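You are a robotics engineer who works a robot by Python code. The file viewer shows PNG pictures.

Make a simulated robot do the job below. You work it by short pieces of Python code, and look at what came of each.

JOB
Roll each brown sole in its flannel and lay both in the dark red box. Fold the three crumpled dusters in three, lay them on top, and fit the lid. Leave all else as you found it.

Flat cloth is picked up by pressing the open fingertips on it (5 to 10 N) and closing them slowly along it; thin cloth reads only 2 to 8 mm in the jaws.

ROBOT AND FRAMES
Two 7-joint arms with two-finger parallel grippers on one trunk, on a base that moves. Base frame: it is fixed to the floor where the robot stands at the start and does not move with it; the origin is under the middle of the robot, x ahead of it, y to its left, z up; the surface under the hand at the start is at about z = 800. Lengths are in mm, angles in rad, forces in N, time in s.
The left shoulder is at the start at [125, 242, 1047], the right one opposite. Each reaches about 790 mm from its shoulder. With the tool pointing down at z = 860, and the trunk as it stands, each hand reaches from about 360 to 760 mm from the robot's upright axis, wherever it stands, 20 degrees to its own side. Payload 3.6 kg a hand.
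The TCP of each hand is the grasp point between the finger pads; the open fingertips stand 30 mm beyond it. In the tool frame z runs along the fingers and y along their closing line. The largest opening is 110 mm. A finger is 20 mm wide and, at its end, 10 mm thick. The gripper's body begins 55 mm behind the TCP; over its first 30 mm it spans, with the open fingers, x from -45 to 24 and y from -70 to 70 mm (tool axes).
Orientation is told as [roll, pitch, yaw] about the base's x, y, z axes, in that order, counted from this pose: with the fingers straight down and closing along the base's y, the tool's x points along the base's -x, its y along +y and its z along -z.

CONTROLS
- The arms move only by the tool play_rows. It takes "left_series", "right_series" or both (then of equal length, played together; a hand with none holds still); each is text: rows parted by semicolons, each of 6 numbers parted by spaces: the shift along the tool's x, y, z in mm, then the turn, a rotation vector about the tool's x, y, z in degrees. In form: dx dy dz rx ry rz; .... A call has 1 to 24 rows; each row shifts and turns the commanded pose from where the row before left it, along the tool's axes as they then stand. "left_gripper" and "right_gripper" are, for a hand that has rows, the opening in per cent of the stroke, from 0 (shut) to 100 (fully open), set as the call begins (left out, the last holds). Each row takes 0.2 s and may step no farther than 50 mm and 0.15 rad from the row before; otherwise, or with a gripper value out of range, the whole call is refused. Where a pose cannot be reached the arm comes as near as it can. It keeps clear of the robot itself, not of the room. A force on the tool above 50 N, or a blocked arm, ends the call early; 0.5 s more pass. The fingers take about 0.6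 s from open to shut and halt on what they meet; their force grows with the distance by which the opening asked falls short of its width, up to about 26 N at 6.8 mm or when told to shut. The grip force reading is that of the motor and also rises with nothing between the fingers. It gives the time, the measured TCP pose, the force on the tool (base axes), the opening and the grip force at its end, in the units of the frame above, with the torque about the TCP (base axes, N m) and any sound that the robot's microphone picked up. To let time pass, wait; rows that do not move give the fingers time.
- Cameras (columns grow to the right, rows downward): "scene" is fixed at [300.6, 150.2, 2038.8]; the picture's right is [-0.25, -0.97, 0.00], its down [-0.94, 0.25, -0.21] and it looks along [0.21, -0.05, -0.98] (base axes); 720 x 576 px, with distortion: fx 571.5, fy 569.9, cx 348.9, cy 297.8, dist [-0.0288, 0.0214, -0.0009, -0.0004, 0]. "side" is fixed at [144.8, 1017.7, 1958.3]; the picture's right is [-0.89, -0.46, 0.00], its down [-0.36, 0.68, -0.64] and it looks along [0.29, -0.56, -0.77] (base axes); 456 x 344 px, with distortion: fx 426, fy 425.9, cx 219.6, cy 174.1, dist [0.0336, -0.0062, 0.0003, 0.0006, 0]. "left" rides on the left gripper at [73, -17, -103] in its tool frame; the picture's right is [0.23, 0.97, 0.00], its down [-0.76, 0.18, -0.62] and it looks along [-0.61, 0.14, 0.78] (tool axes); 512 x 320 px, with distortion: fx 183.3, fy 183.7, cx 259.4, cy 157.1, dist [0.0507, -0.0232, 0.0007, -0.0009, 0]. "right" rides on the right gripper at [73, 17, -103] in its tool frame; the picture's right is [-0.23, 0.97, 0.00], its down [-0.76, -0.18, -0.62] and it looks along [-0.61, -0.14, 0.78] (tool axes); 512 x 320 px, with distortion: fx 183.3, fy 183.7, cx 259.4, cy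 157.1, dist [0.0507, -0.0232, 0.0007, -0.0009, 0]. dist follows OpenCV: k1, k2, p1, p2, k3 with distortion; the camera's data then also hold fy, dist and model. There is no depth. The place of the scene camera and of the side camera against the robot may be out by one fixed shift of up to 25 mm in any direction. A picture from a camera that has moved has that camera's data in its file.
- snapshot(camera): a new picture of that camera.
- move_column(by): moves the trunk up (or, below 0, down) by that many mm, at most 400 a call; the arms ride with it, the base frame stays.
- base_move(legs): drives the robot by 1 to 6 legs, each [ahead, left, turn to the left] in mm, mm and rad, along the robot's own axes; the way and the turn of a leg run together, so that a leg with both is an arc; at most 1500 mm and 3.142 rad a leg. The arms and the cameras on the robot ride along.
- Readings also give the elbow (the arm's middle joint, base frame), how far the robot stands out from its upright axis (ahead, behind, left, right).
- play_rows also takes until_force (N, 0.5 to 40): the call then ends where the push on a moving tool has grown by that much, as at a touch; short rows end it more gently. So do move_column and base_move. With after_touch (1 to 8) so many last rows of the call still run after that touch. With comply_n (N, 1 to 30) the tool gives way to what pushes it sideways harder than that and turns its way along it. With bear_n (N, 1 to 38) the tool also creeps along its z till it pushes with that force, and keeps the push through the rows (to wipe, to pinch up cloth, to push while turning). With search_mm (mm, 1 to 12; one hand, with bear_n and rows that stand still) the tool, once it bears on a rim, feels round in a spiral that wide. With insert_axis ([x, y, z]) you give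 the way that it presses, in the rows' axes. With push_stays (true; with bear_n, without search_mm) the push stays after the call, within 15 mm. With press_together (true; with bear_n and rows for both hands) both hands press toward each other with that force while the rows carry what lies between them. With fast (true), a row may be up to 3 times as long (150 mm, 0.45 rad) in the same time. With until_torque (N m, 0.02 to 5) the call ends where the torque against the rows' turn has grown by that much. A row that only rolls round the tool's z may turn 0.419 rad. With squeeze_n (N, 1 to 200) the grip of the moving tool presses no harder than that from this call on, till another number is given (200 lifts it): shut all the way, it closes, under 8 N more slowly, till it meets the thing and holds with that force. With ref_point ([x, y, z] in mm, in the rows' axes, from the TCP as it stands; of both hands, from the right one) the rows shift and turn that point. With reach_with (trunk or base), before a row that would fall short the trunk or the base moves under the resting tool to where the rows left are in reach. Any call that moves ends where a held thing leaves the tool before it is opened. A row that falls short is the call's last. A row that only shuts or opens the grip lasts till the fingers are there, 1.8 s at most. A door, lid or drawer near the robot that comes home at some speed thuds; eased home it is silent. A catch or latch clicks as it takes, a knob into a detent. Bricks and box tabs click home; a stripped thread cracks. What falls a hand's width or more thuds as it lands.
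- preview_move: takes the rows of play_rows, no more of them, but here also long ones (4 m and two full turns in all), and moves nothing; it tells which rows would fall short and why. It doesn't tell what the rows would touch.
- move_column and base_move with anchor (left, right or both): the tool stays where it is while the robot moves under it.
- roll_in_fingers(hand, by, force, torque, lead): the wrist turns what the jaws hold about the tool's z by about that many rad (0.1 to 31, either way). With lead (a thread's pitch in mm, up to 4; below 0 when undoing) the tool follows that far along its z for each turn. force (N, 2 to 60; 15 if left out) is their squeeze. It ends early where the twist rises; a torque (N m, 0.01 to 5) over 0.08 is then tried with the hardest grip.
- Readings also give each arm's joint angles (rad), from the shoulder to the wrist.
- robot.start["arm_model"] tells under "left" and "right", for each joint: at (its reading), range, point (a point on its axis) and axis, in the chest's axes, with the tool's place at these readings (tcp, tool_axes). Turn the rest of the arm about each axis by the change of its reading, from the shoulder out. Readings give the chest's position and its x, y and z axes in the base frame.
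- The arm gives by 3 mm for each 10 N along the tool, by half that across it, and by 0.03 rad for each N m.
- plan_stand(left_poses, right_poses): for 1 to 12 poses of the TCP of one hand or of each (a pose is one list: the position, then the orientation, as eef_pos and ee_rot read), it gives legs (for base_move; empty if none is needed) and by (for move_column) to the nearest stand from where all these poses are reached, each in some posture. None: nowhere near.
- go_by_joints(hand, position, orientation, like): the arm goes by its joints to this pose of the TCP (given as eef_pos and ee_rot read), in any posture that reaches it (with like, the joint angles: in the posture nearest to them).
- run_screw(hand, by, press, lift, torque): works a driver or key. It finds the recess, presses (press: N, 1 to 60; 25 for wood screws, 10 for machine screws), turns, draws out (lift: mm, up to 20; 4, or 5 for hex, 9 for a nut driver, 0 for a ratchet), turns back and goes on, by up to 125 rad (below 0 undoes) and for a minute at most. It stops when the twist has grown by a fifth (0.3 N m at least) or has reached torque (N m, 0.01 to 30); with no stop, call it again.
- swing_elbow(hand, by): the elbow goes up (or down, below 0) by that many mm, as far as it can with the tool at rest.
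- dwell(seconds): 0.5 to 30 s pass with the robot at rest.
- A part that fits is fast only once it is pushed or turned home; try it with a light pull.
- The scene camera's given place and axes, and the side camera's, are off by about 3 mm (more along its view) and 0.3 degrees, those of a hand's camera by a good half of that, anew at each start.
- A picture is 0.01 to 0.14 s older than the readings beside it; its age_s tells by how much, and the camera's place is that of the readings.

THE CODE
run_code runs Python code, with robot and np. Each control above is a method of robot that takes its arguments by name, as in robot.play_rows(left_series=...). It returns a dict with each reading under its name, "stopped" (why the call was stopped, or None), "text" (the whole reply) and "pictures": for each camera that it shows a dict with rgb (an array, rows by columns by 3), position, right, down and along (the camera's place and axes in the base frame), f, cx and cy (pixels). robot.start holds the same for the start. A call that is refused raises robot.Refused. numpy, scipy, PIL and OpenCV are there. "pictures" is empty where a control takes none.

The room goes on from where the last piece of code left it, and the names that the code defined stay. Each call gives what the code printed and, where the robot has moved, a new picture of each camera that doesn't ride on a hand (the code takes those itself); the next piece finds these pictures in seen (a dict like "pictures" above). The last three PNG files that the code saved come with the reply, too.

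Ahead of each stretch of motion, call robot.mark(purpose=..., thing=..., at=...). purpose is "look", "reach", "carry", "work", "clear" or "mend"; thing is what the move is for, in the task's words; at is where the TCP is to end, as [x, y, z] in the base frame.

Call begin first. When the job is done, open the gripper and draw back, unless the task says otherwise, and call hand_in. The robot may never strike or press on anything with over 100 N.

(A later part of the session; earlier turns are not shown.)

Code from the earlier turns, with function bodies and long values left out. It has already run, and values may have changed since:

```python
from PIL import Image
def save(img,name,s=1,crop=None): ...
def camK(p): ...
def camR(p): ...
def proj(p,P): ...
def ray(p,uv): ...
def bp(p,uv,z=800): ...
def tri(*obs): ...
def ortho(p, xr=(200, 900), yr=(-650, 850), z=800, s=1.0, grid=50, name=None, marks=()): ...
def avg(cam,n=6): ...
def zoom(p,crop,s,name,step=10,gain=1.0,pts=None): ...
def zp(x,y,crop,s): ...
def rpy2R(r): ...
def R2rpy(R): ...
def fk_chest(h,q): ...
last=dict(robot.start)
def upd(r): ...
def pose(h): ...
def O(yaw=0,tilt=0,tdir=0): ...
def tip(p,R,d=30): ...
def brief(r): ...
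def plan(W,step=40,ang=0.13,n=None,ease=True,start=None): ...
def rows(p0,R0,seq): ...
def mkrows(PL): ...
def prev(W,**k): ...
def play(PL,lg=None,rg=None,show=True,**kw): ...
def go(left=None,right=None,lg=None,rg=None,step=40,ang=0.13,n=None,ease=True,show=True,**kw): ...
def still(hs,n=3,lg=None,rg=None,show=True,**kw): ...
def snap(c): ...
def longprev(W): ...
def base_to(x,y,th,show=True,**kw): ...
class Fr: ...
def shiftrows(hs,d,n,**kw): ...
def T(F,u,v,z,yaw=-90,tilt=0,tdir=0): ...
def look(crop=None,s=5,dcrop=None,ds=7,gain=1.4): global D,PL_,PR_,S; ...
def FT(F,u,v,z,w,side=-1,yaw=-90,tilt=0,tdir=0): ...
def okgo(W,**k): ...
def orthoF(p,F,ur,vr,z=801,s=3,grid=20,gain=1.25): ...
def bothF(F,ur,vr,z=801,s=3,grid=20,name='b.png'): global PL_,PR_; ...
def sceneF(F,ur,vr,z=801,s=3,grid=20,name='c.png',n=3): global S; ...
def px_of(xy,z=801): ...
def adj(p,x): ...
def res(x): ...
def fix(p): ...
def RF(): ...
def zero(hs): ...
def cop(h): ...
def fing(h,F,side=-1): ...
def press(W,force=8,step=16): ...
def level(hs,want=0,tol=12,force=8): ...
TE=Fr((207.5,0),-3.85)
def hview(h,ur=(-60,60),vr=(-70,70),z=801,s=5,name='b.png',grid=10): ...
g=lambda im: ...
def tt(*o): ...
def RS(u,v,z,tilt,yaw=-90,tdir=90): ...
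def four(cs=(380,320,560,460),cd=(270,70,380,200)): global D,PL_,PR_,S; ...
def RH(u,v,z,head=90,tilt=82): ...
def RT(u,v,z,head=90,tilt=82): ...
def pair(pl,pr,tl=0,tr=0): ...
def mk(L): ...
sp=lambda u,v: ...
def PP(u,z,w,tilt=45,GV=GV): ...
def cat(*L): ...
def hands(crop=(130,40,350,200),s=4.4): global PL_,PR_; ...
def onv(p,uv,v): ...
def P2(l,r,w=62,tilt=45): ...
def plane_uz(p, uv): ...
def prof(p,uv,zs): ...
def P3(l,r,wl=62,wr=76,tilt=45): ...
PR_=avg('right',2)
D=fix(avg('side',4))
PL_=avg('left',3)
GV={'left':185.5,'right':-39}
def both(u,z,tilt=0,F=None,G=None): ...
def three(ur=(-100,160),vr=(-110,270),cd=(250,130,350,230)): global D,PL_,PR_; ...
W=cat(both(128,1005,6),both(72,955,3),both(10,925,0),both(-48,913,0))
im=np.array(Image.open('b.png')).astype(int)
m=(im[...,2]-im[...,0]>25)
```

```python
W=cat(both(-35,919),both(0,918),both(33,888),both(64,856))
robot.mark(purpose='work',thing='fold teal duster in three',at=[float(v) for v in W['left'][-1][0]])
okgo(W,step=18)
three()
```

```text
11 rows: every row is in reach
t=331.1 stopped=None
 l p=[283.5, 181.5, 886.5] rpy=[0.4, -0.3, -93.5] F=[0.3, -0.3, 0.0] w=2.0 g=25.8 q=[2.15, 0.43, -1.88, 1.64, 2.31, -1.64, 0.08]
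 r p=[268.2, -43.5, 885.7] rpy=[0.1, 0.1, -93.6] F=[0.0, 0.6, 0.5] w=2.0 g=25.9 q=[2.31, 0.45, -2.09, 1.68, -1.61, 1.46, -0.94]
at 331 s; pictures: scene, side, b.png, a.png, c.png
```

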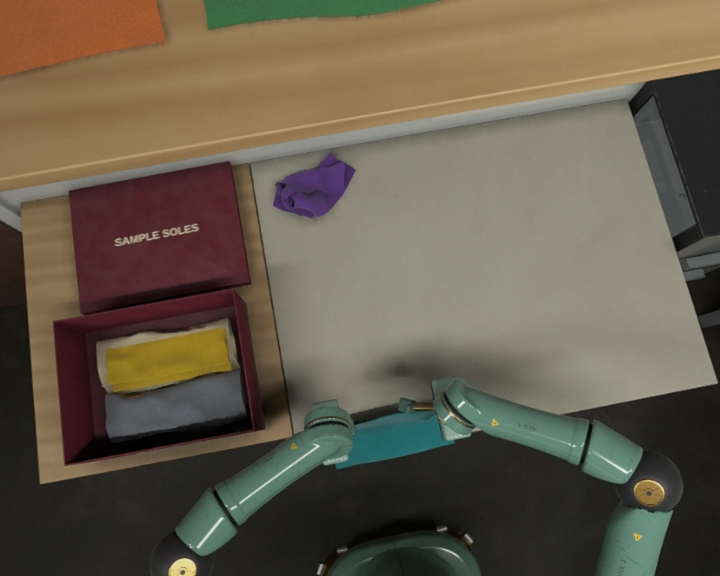

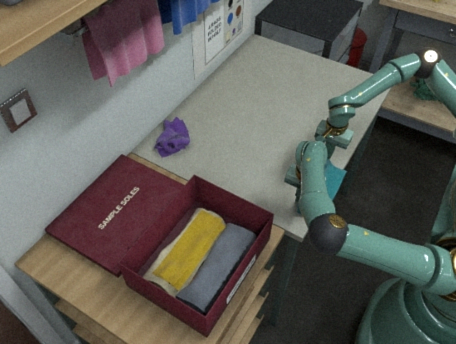

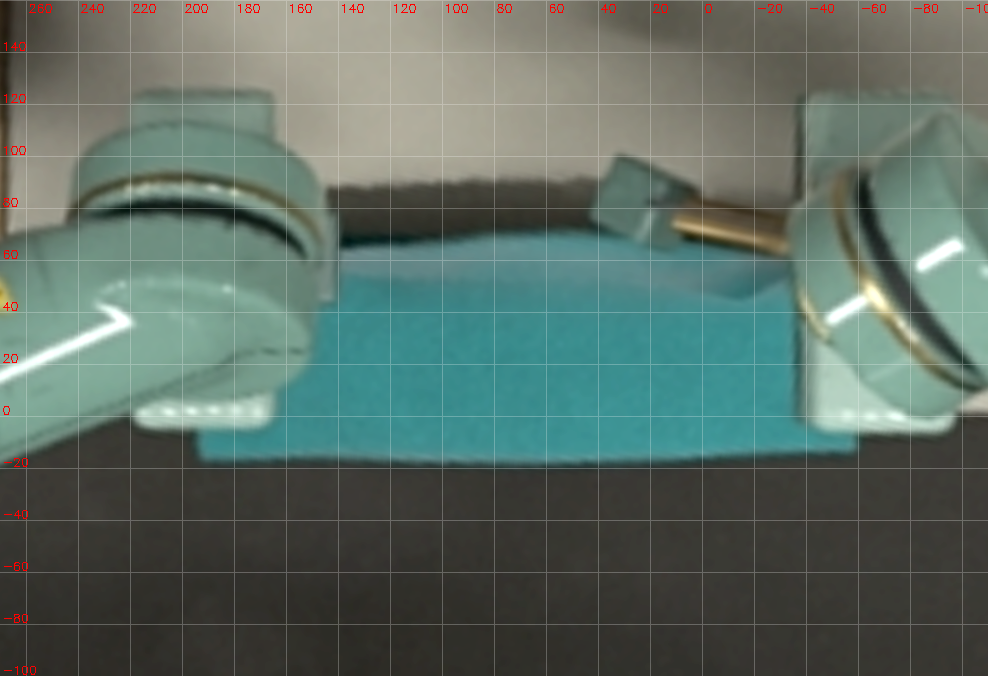

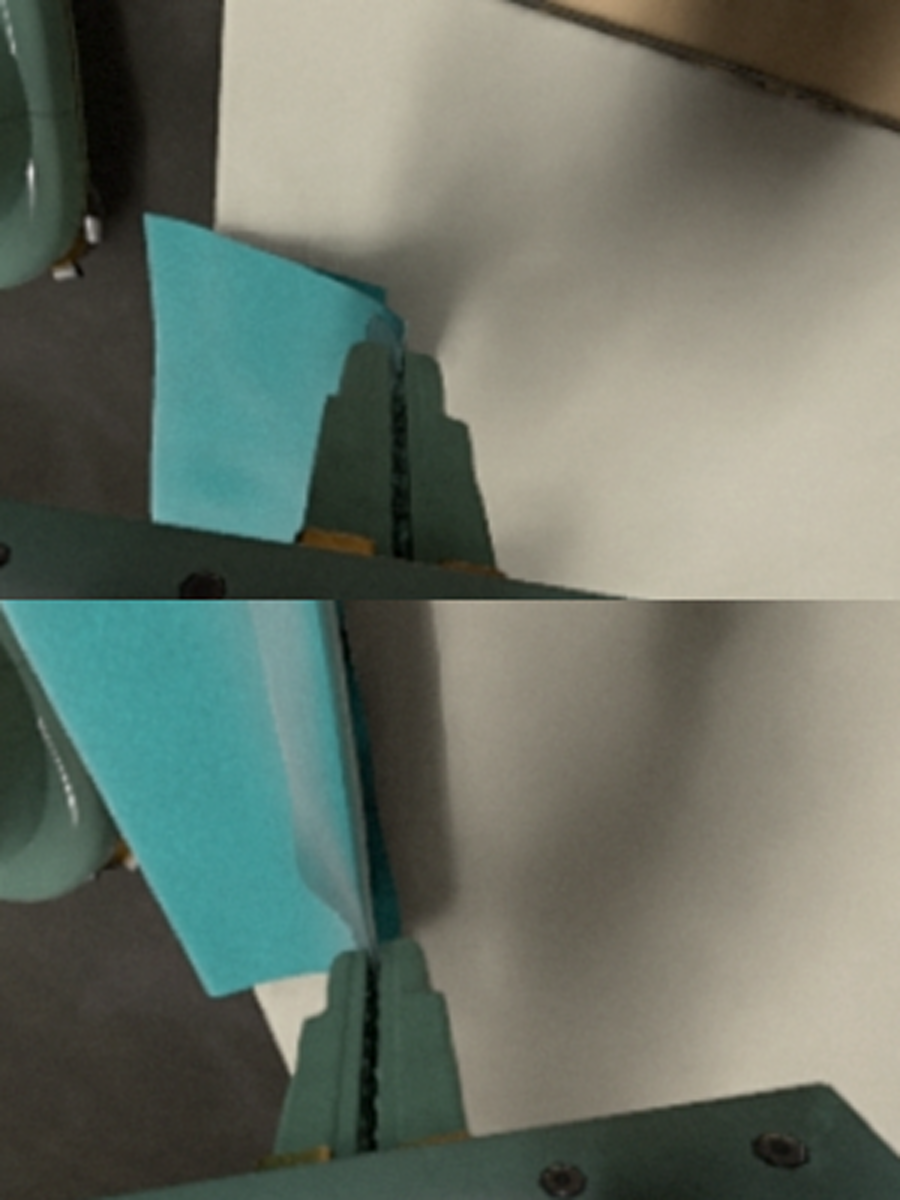

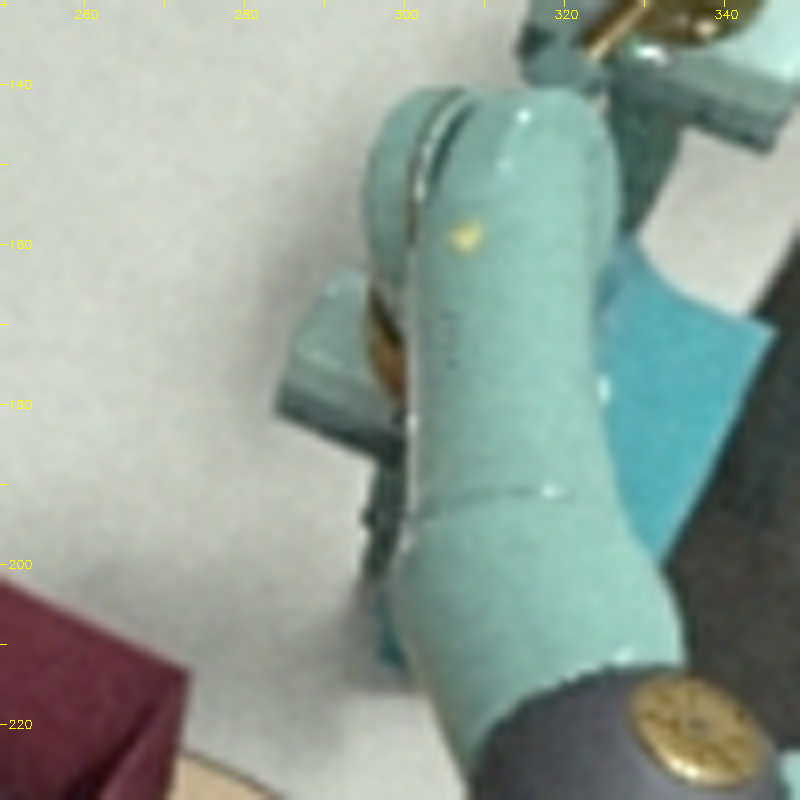

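```python
W=cat(both(68,846),both(62,838),both(46,833),both(29,828),both(16,822))
okgo(W,step=11)
three()
```

```text
8 rows: every row is in reach
t=333.0 stopped=None
 l p=[235.7, 184.4, 852.6] rpy=[-0.1, 0.3, -94.0] F=[0.3, -0.3, -0.1] w=2.0 g=26.7 q=[2.14, 0.47, -1.93, 1.85, 2.2, -1.54, 0.19]
 r p=[221.5, -39.2, 852.0] rpy=[0.0, 0.2, -94.0] F=[0.2, 0.8, 0.4] w=2.0 g=26.3 q=[2.29, 0.49, -2.13, 1.89, -1.67, 1.35, -0.72]
at 333 s; pictures: scene, side, b.png, a.png, c.png
```

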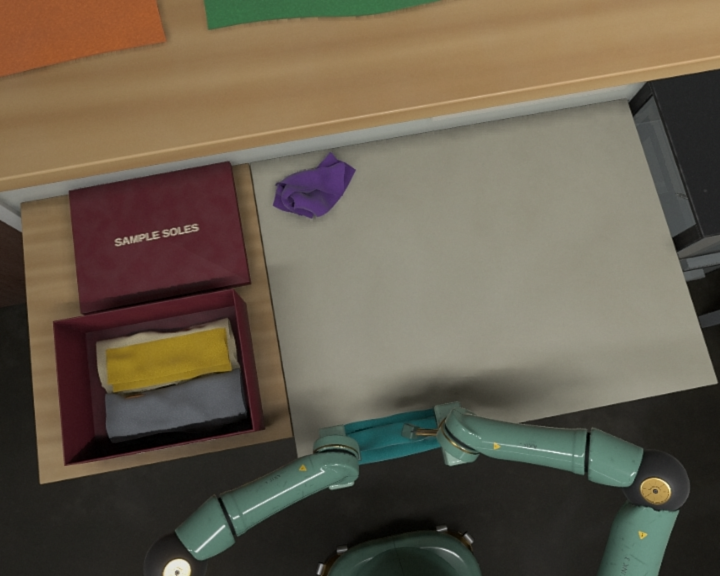

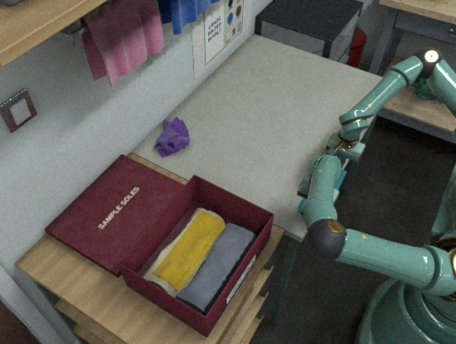

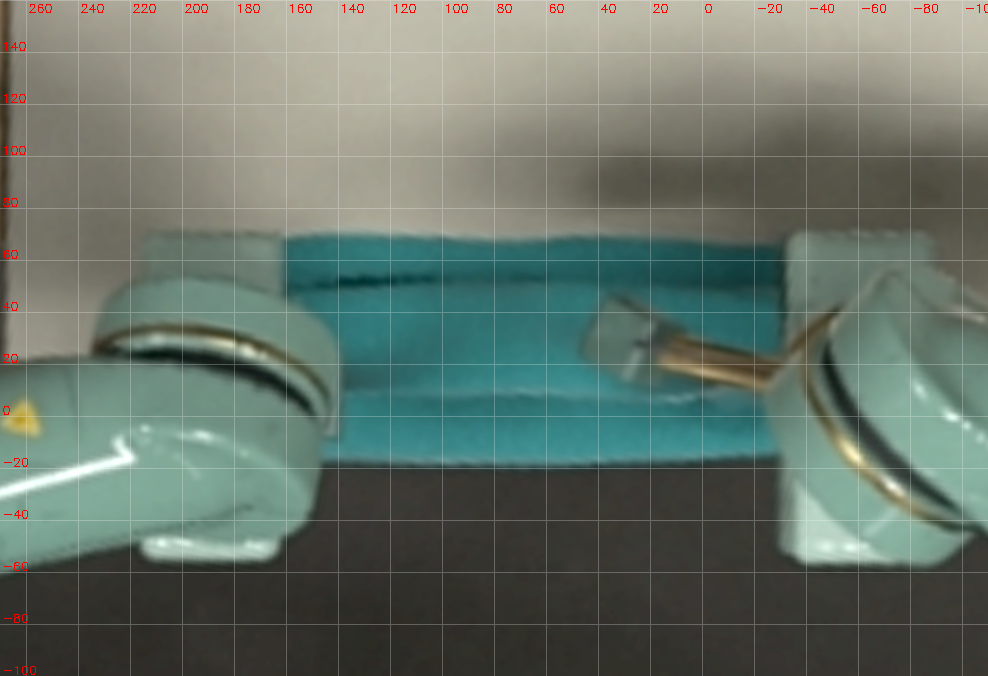

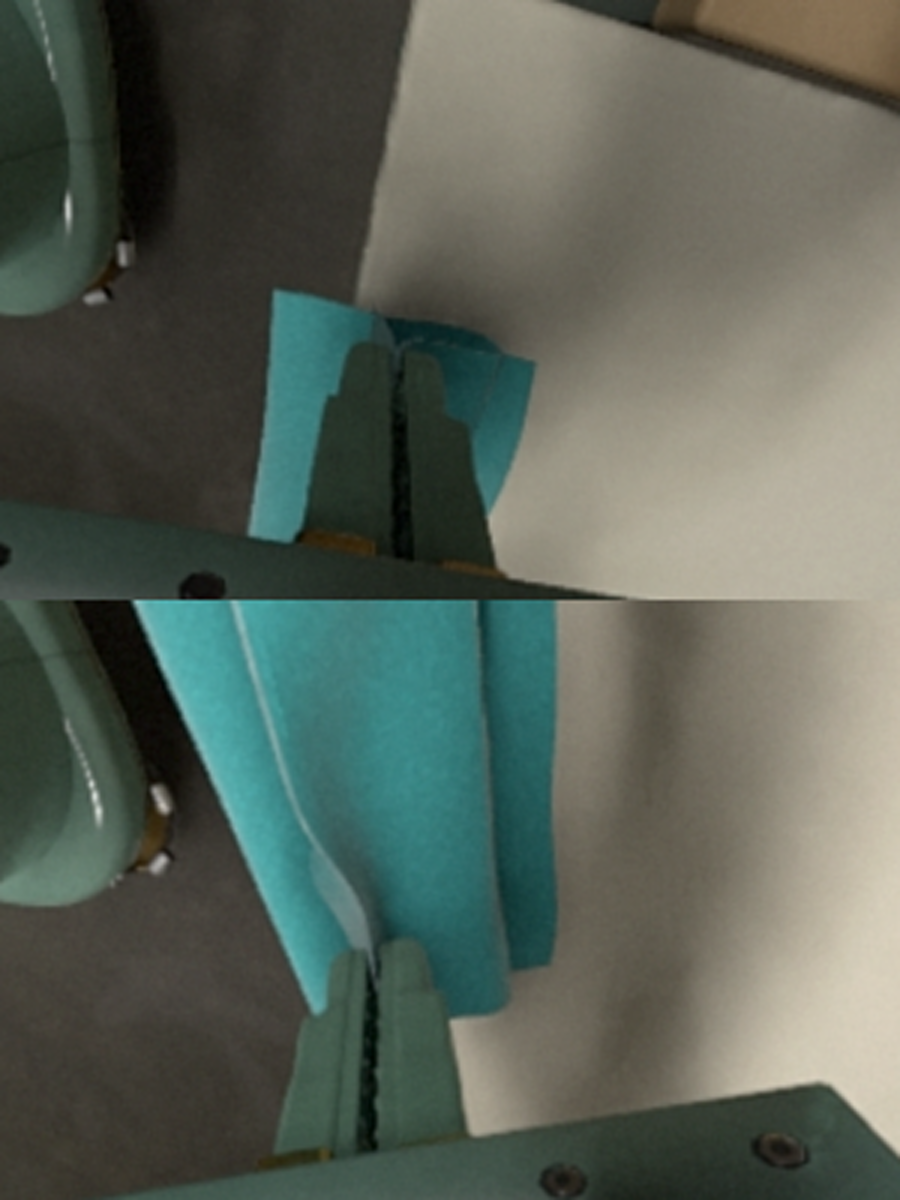

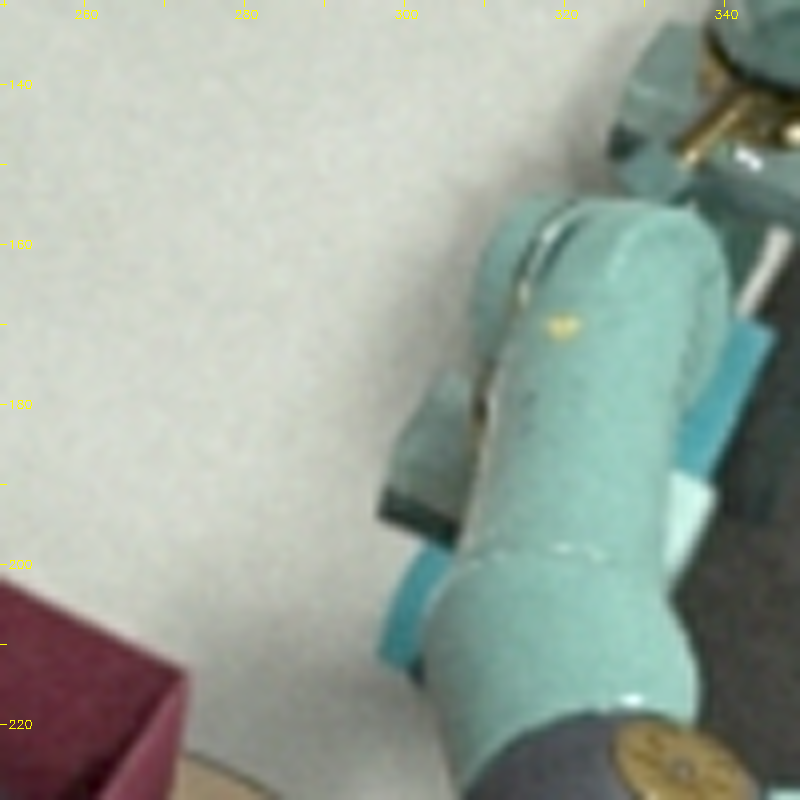

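```python
def bz(u,z,dz=-2,tilt=0): 
    a=both(u,z,tilt); b=both(u,z+dz,tilt); return {'left':a['left'],'right':b['right']}
zero(['left','right'])
okgo(cat(bz(11,818),bz(13,812),bz(19,805.5)),step=6)
print(cop('left'),cop('right'))
three()
```

```text
6 rows: every row is in reach
t=335.3 stopped=None
 l p=[238.8, 184.1, 835.1] rpy=[-0.3, -0.2, -94.0] F=[0.3, -0.6, 0.2] w=2.0 g=26.0 q=[2.1, 0.47, -1.93, 1.84, 2.16, -1.51, 0.18]
 r p=[222.7, -41.3, 833.6] rpy=[0.3, -0.3, -93.9] F=[0.0, 1.0, 0.2] w=2.0 g=26.2 q=[2.26, 0.48, -2.15, 1.88, -1.71, 1.32, -0.7]
(np.float64(0.3), np.float64(30.1), np.float64(-2.0)) (np.float64(-0.2), np.float64(-29.2), np.float64(-130.0))
at 335 s; pictures: scene, side, b.png, a.png, c.png
```

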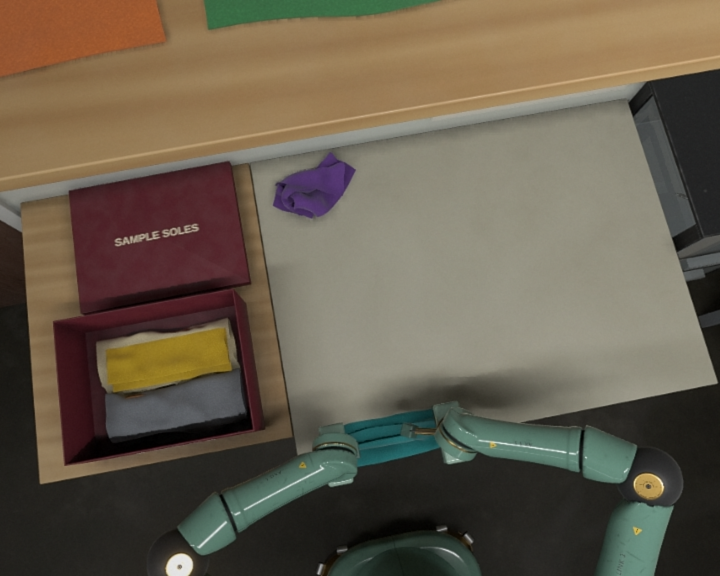

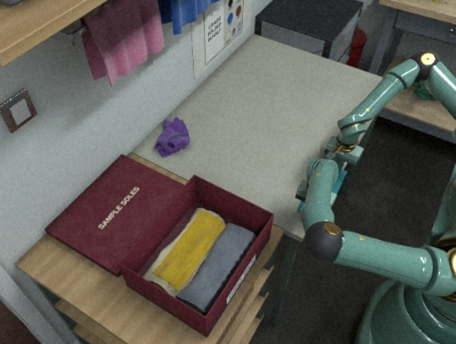

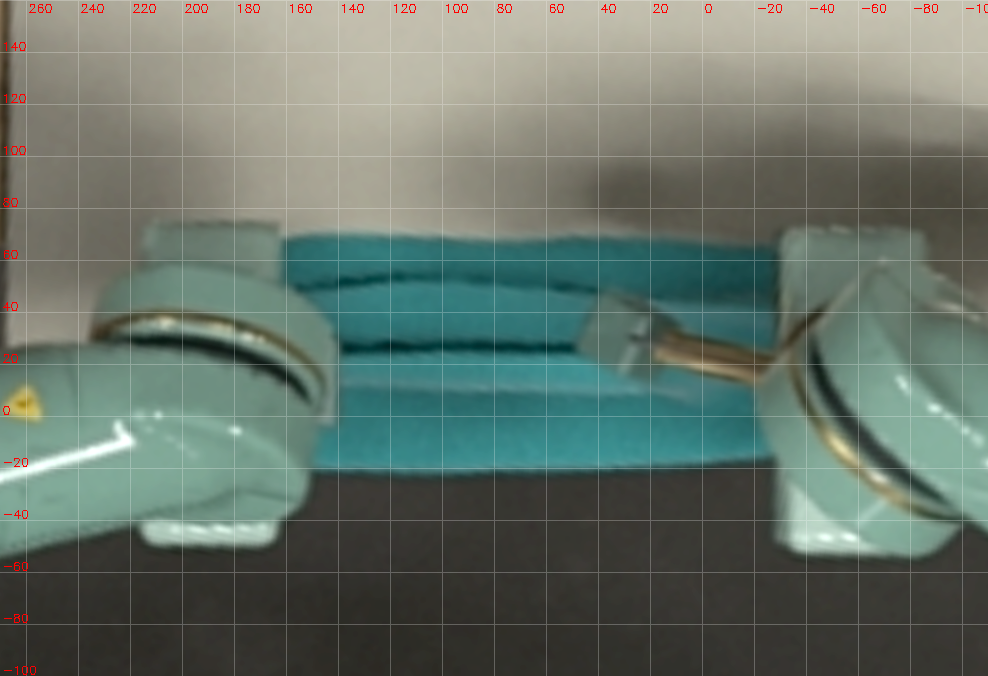

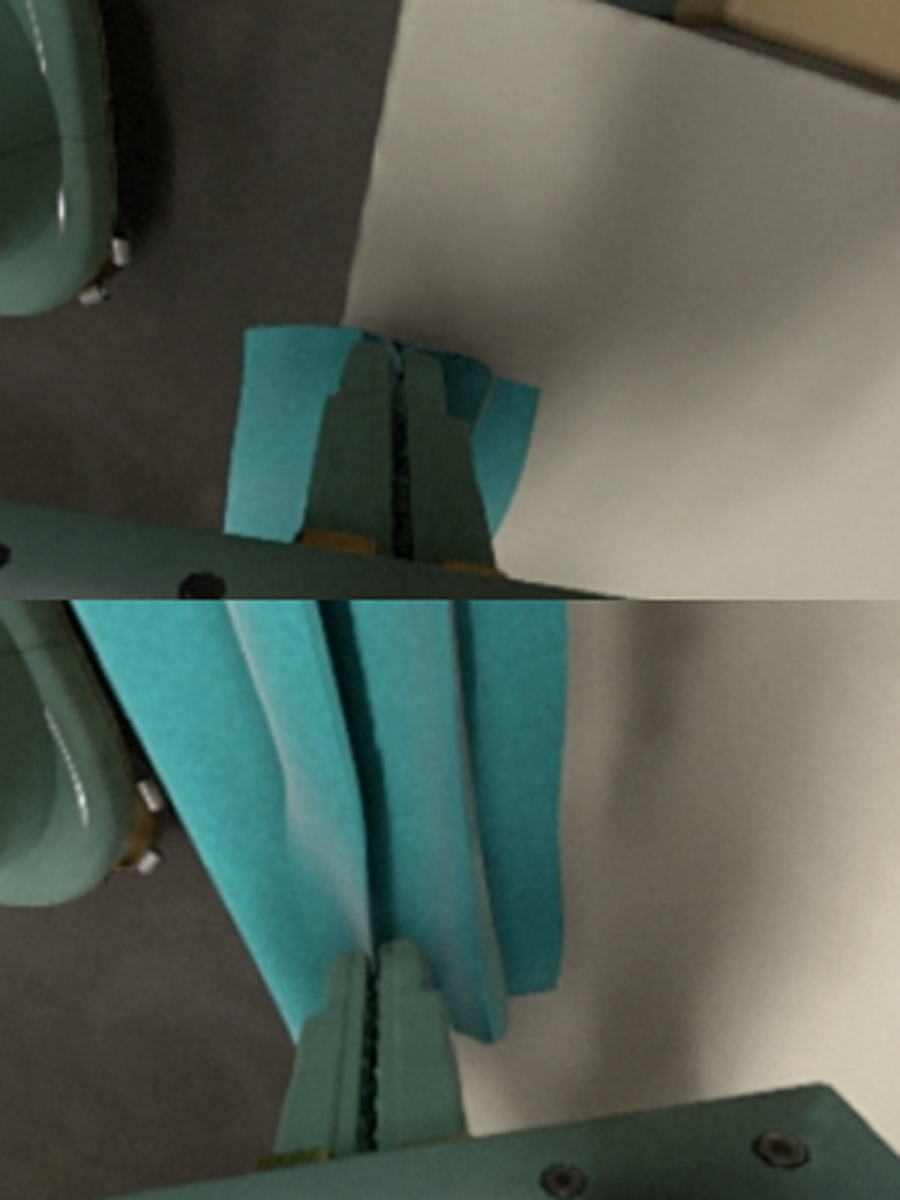

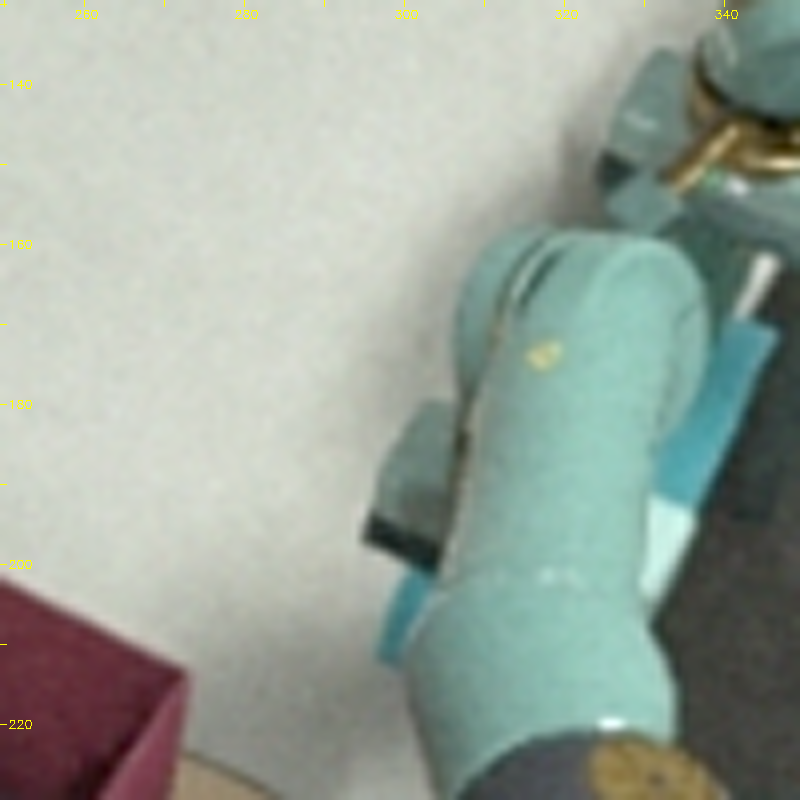

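```python
robot.mark(purpose='work',thing='smooth top layer of teal duster',at=last['left_eef_pos'])
still(['left','right'],n=3,bear_n=4,show=False); print(cop('left'),cop('right'),last['left_eef_pos'],last['right_eef_pos'])
still(['left','right'],n=3,lg=44,rg=44)
three()
```

```text
(np.float64(1.7), np.float64(-28.4), np.float64(-10.2)) (np.float64(0.8), np.float64(43.2), np.float64(8.2)) [239.4, 184.0, 831.7] [223.0, -41.0, 830.1]
t=337.3 stopped=None
 l p=[239.0, 184.2, 831.4] rpy=[-0.3, -0.2, -94.0] F=[-0.2, 0.0, 1.3] w=44.2 g=0.0 q=[2.09, 0.47, -1.94, 1.83, 2.15, -1.51, 0.17]
 r p=[223.1, -40.9, 829.7] rpy=[0.3, -0.3, -93.9] F=[-0.3, 0.6, 1.2] w=43.5 g=0.1 q=[2.25, 0.48, -2.15, 1.88, -1.71, 1.31, -0.69]
at 337 s; pictures: scene, side, b.png, a.png, c.png
```

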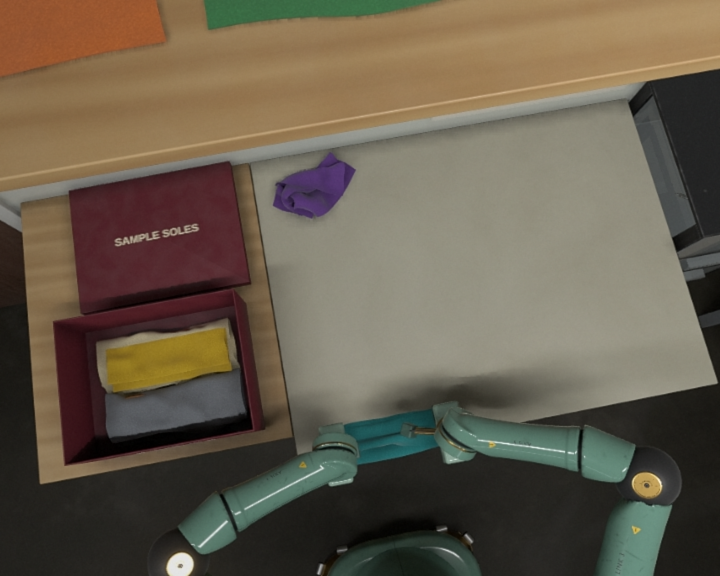

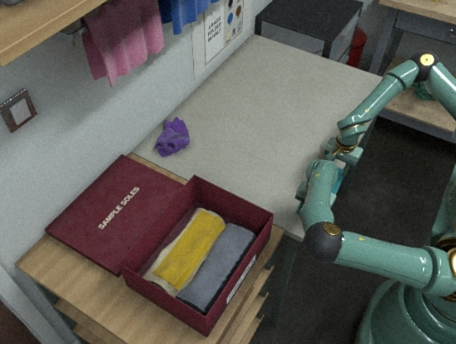

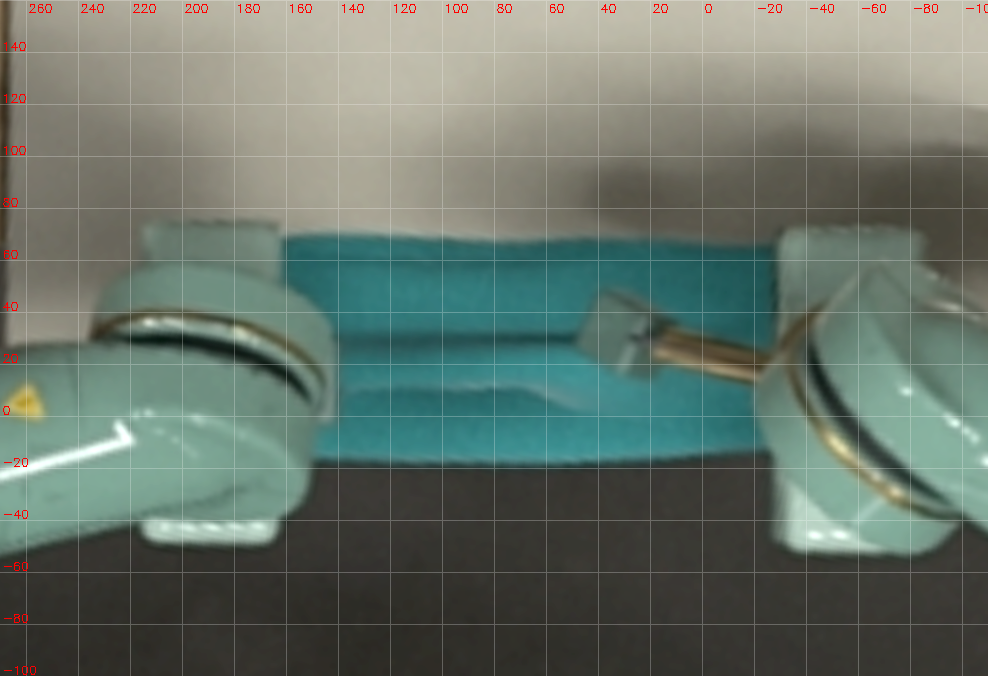

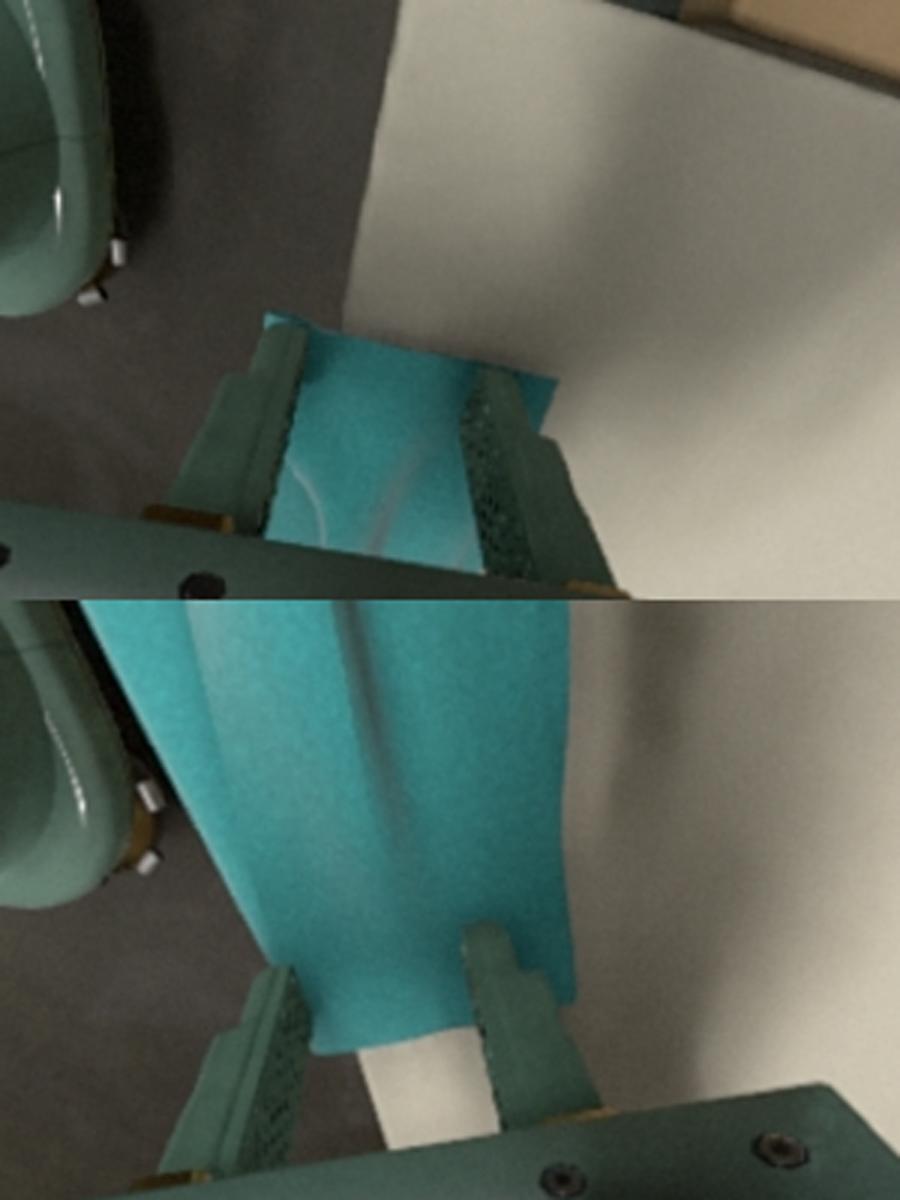

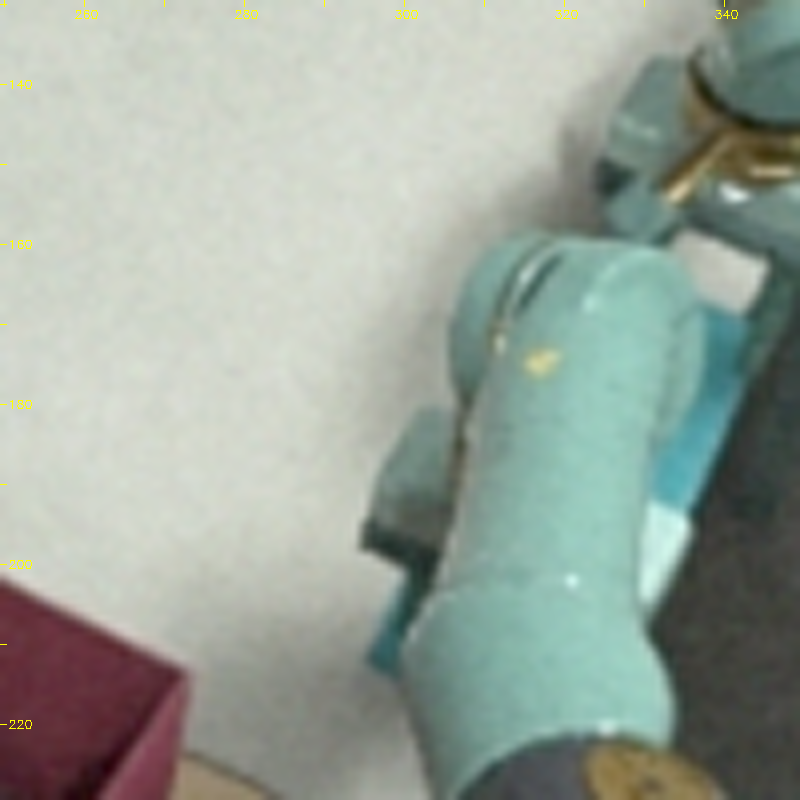

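```python
robot.mark(purpose='reach',thing='folded teal duster, near edge',at=[float(v) for v in TE(-10,180,815)])
def PP(u,z,w,tilt=45): return {h:FT(TE,u[h] if isinstance(u,dict) else u,GV[h],z,w,side=-1,tilt=tilt) for h in GV}
W=cat(both(19,822),PP(-28,842,56,14))
okgo(W,step=20,lg=56,rg=56)
PL_=avg('left',3); PR_=avg('right',3)
a=orthoF(PL_,TE,(-40,90),(90,220),803,6,10,gain=1.5); b=orthoF(PR_,TE,(-40,90),(-80,50),803,6,10,gain=1.5)
Image.fromarray(a).save('a.png'); Image.fromarray(b).save('b.png')
S=fix(avg('scene',4)); Image.fromarray(orthoF(S,TE,(-40,90),(-80,220),803,3.4,10,gain=1.6)).save('c.png')
```

```text
5 rows: every row is in reach
t=338.8 stopped=None
 l p=[211.7, 185.1, 877.3] rpy=[14.0, 0.1, -93.4] F=[0.4, -0.2, 0.0] w=56.2 g=0.2 q=[2.25, 0.51, -1.94, 2.13, 1.95, -1.49, 0.47]
 r p=[197.5, -38.5, 878.0] rpy=[13.7, -0.1, -93.9] F=[0.6, 1.1, 0.8] w=56.5 g=0.0 q=[2.42, 0.54, -2.13, 2.16, -1.92, 1.29, -0.39]
at 339 s; pictures: scene, side, a.png, b.png, c.png
```

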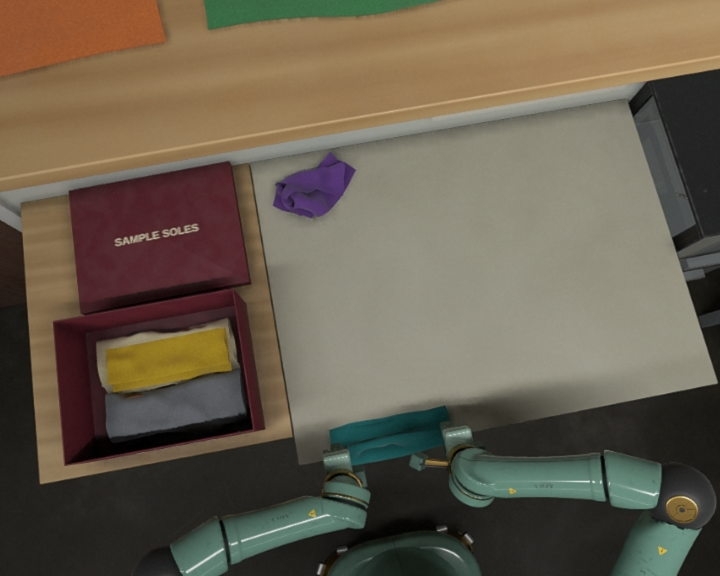

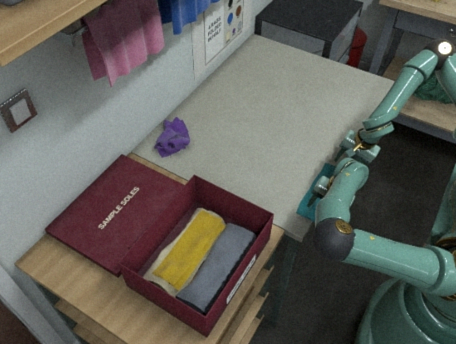

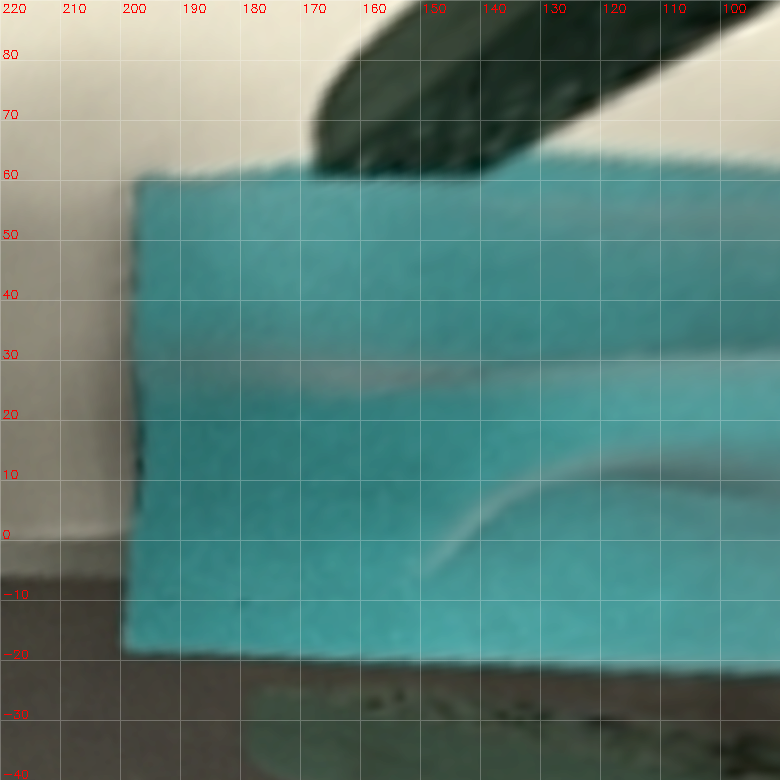

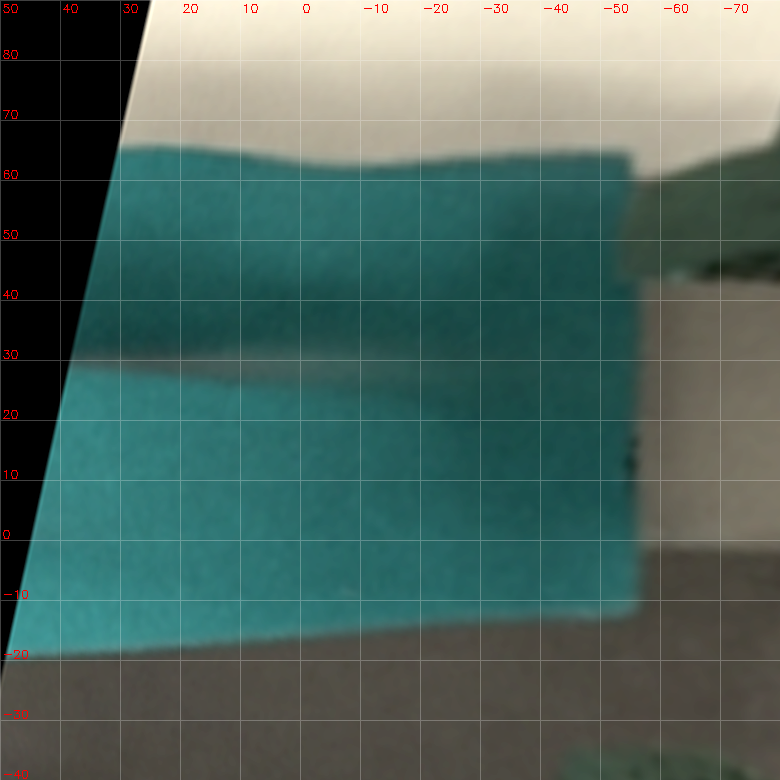

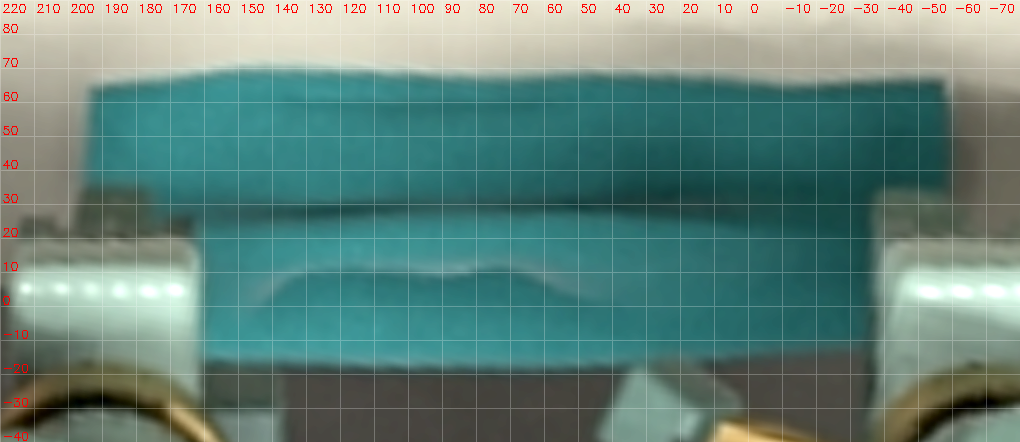

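```python
W=cat(PP(-37,803,56,35),PP(-11,779,56,45),PP(-10,790,56,45),PP(-10,798,56,45))
okgo(W,step=16,ang=0.11)
hands()
```

```text
8 rows: right hand would fall short: row 6 (row 6: joint 3, 5 at its end (1 is at the shoulder); short by 4.0 mm and 0.017 rad; another posture of the arm reaches the last pose; with reach_with the robot looks for a place from which the rows are in reach)
Traceback (most recent call last):
  File "code136", line 2, in <module>
    okgo(W,step=16,ang=0.11)
    ~~~~^^^^^^^^^^^^^^^^^^^^
  File "code26", line 7, in okgo
    if 'every row' not in r['text']: raise RuntimeError('not in reach')
                                     ^^^^^^^^^^^^^^^^^^^^^^^^^^^^^^^^^^
RuntimeError: not in reach
at 339 s; pictures: scene, side
```

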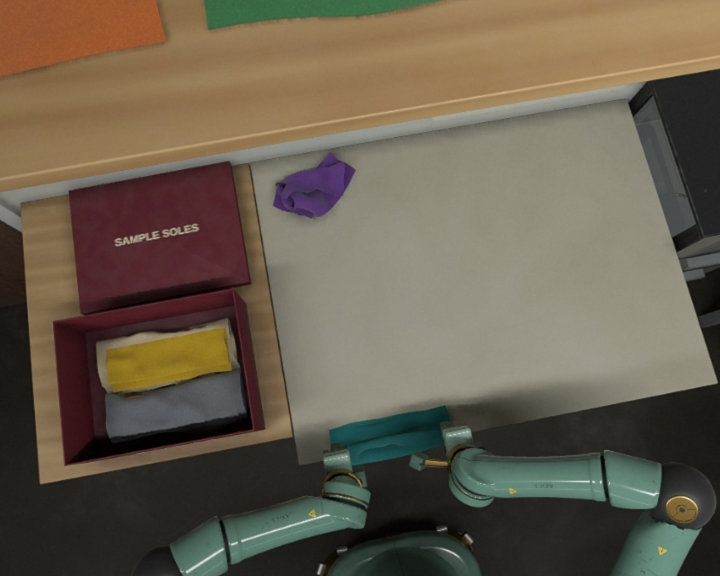

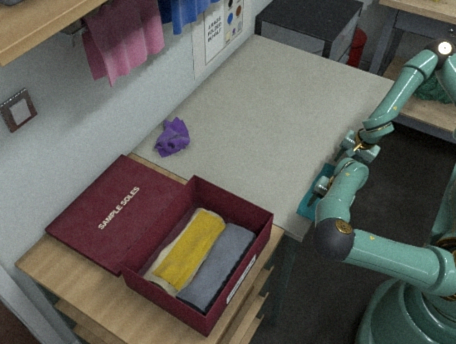

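```python
W=cat(PP(-36,803,56,33),PP(-12,780,56,41),PP(-10,790,56,43),PP(-10,798,56,43))
okgo(W,step=16,ang=0.11)
hands()
```

```text
8 rows: every row is in reach
t=341.0 stopped=None
 l p=[210.3, 185.7, 839.3] rpy=[43.1, 0.1, -93.9] F=[0.3, -0.6, 0.3] w=56.2 g=0.0 q=[2.17, 0.4, -2.14, 2.38, 1.26, -1.72, 1.13]
 r p=[194.5, -38.7, 839.4] rpy=[43.0, 0.2, -93.6] F=[0.1, 2.3, 0.9] w=56.5 g=0.2 q=[2.48, 0.26, -2.48, 2.44, -2.83, 1.34, 0.5]
at 341 s; pictures: scene, side, a.png, b.png
```

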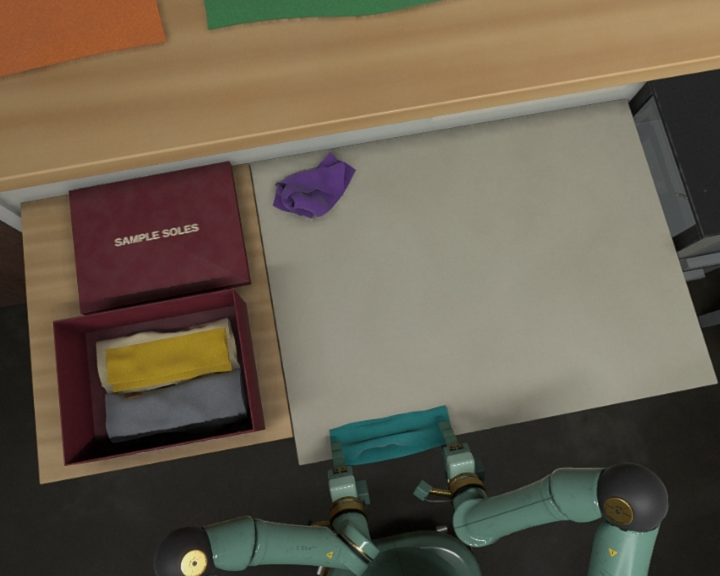

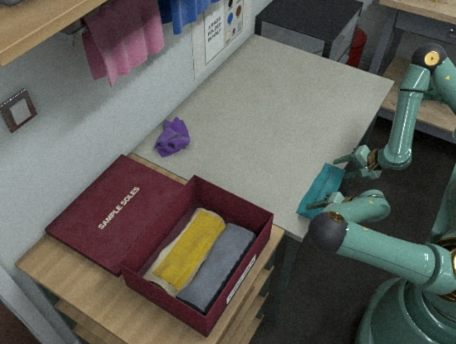

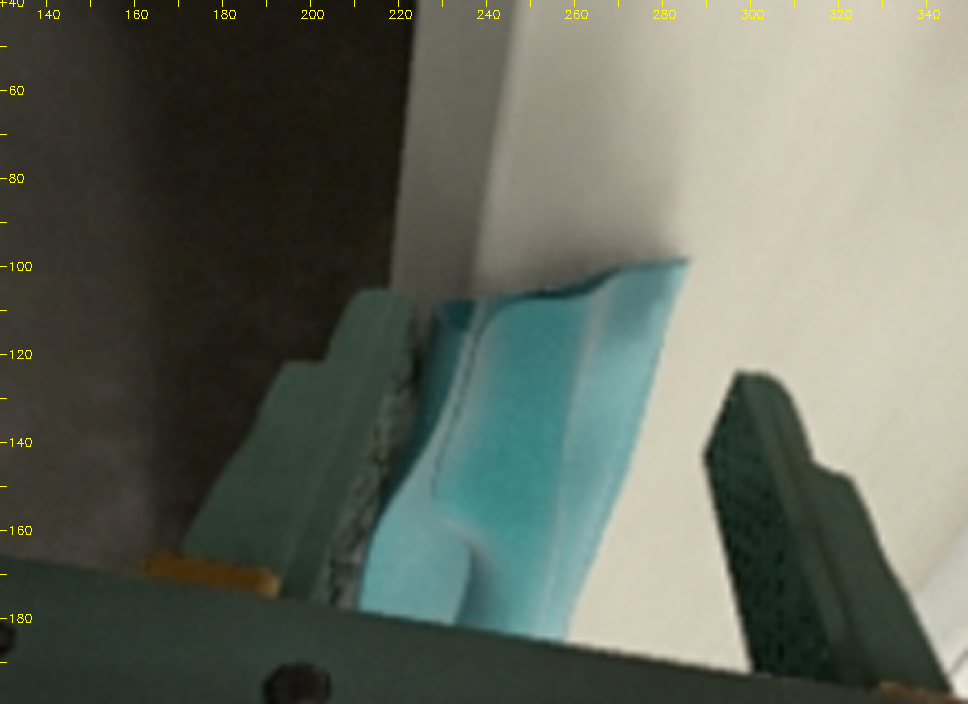

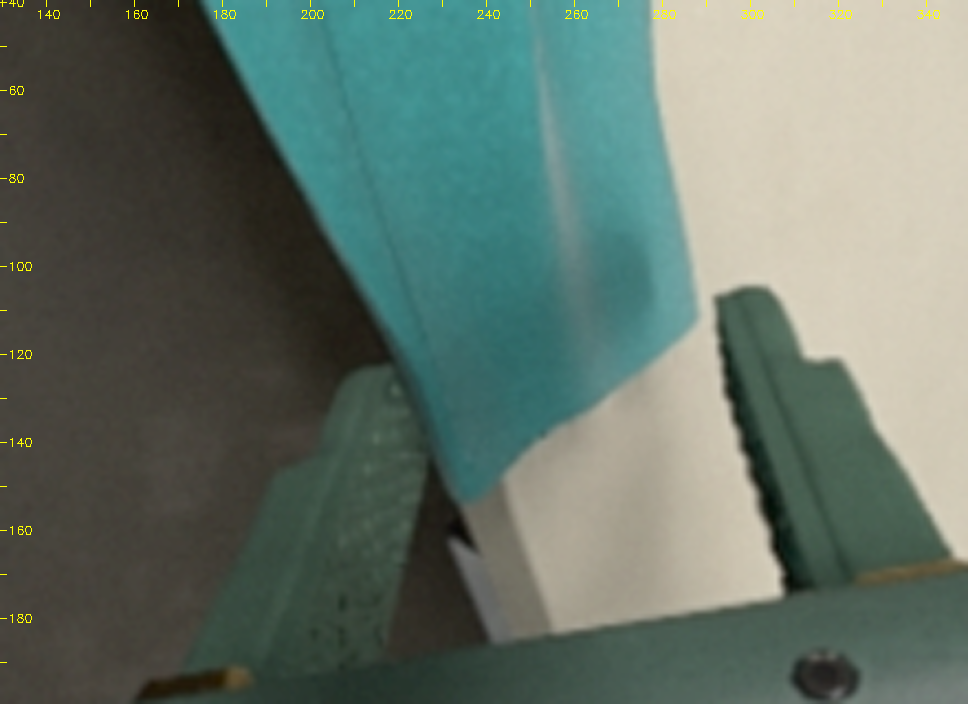

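```python
c=(130,40)
print(fing('left',TE),fing('right',TE))
for nm,xy in (('fold corner',(468,505)),('top corner',(472,497)),('far',(697,316))): print(nm,[onv(PR_,zp(*xy,c,4.4),v) for v in (-52,-55)])
print('fold at finger',prof(PR_,zp(410,395,c,4.4),(800,805,810,815)),'top edge',prof(PR_,zp(435,395,c,4.4),(800,805,810,815)),'table',prof(PR_,zp(530,560,c,4.4),(800,)))
for nm,xy in (('fold corner',(462,335)),('under',(437,303)),('top corner',(490,305)),('far',(688,258))): print(nm,[onv(PL_,zp(*xy,c,4.4),v) for v in (196,199)])
print('table',prof(PL_,zp(485,200,c,4.4),(800,)))
zoom(PL_,(205,85,275,175),11,'a.png',gain=1.1,step=5); zoom(PR_,(195,100,265,170),13,'b.png',gain=1.3,step=5)
S=fix(avg('scene',4)); Image.fromarray(orthoF(S,TE,(-40,90),(-80,220),806,3.4,10,gain=1.5)).save('c.png')
```

```text
[ -9.7 185.6 798.2] [-10.6 -39.4 798.2]
fold corner [array([-16.4, -52. , 811.7]), array([-14.5, -55. , 807.6])]
top corner [array([-14.4, -52. , 810.3]), array([-12.4, -55. , 806.2])]
far [array([ 60.1, -52. , 803.5]), array([ 64.6, -55. , 799.2])]
fold at finger [(np.float64(-13.7), 800), (np.float64(-15.9), 805), (np.float64(-18.1), 810), (np.float64(-20.3), 815)] top edge [(np.float64(-9.0), 800), (np.float64(-11.4), 805), (np.float64(-13.8), 810), (np.float64(-16.2), 815)] table [(np.float64(-1.6), 800)]
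fold corner [array([-12.1, 196. , 810. ]), array([-16. , 199. , 814.4])]
under [array([ -9.3, 196. , 799.1]), array([-13.3, 199. , 804.1])]
top corner [array([-1.000e-01,  1.960e+02,  8.025e+02]), array([ -4.6, 199. , 807.3])]
far [array([ 63.7, 196. , 797. ]), array([ 56.1, 199. , 802.1])]
table [(np.float64(-2.9), 800)]
at 341 s; pictures: a.png, b.png, c.png
```

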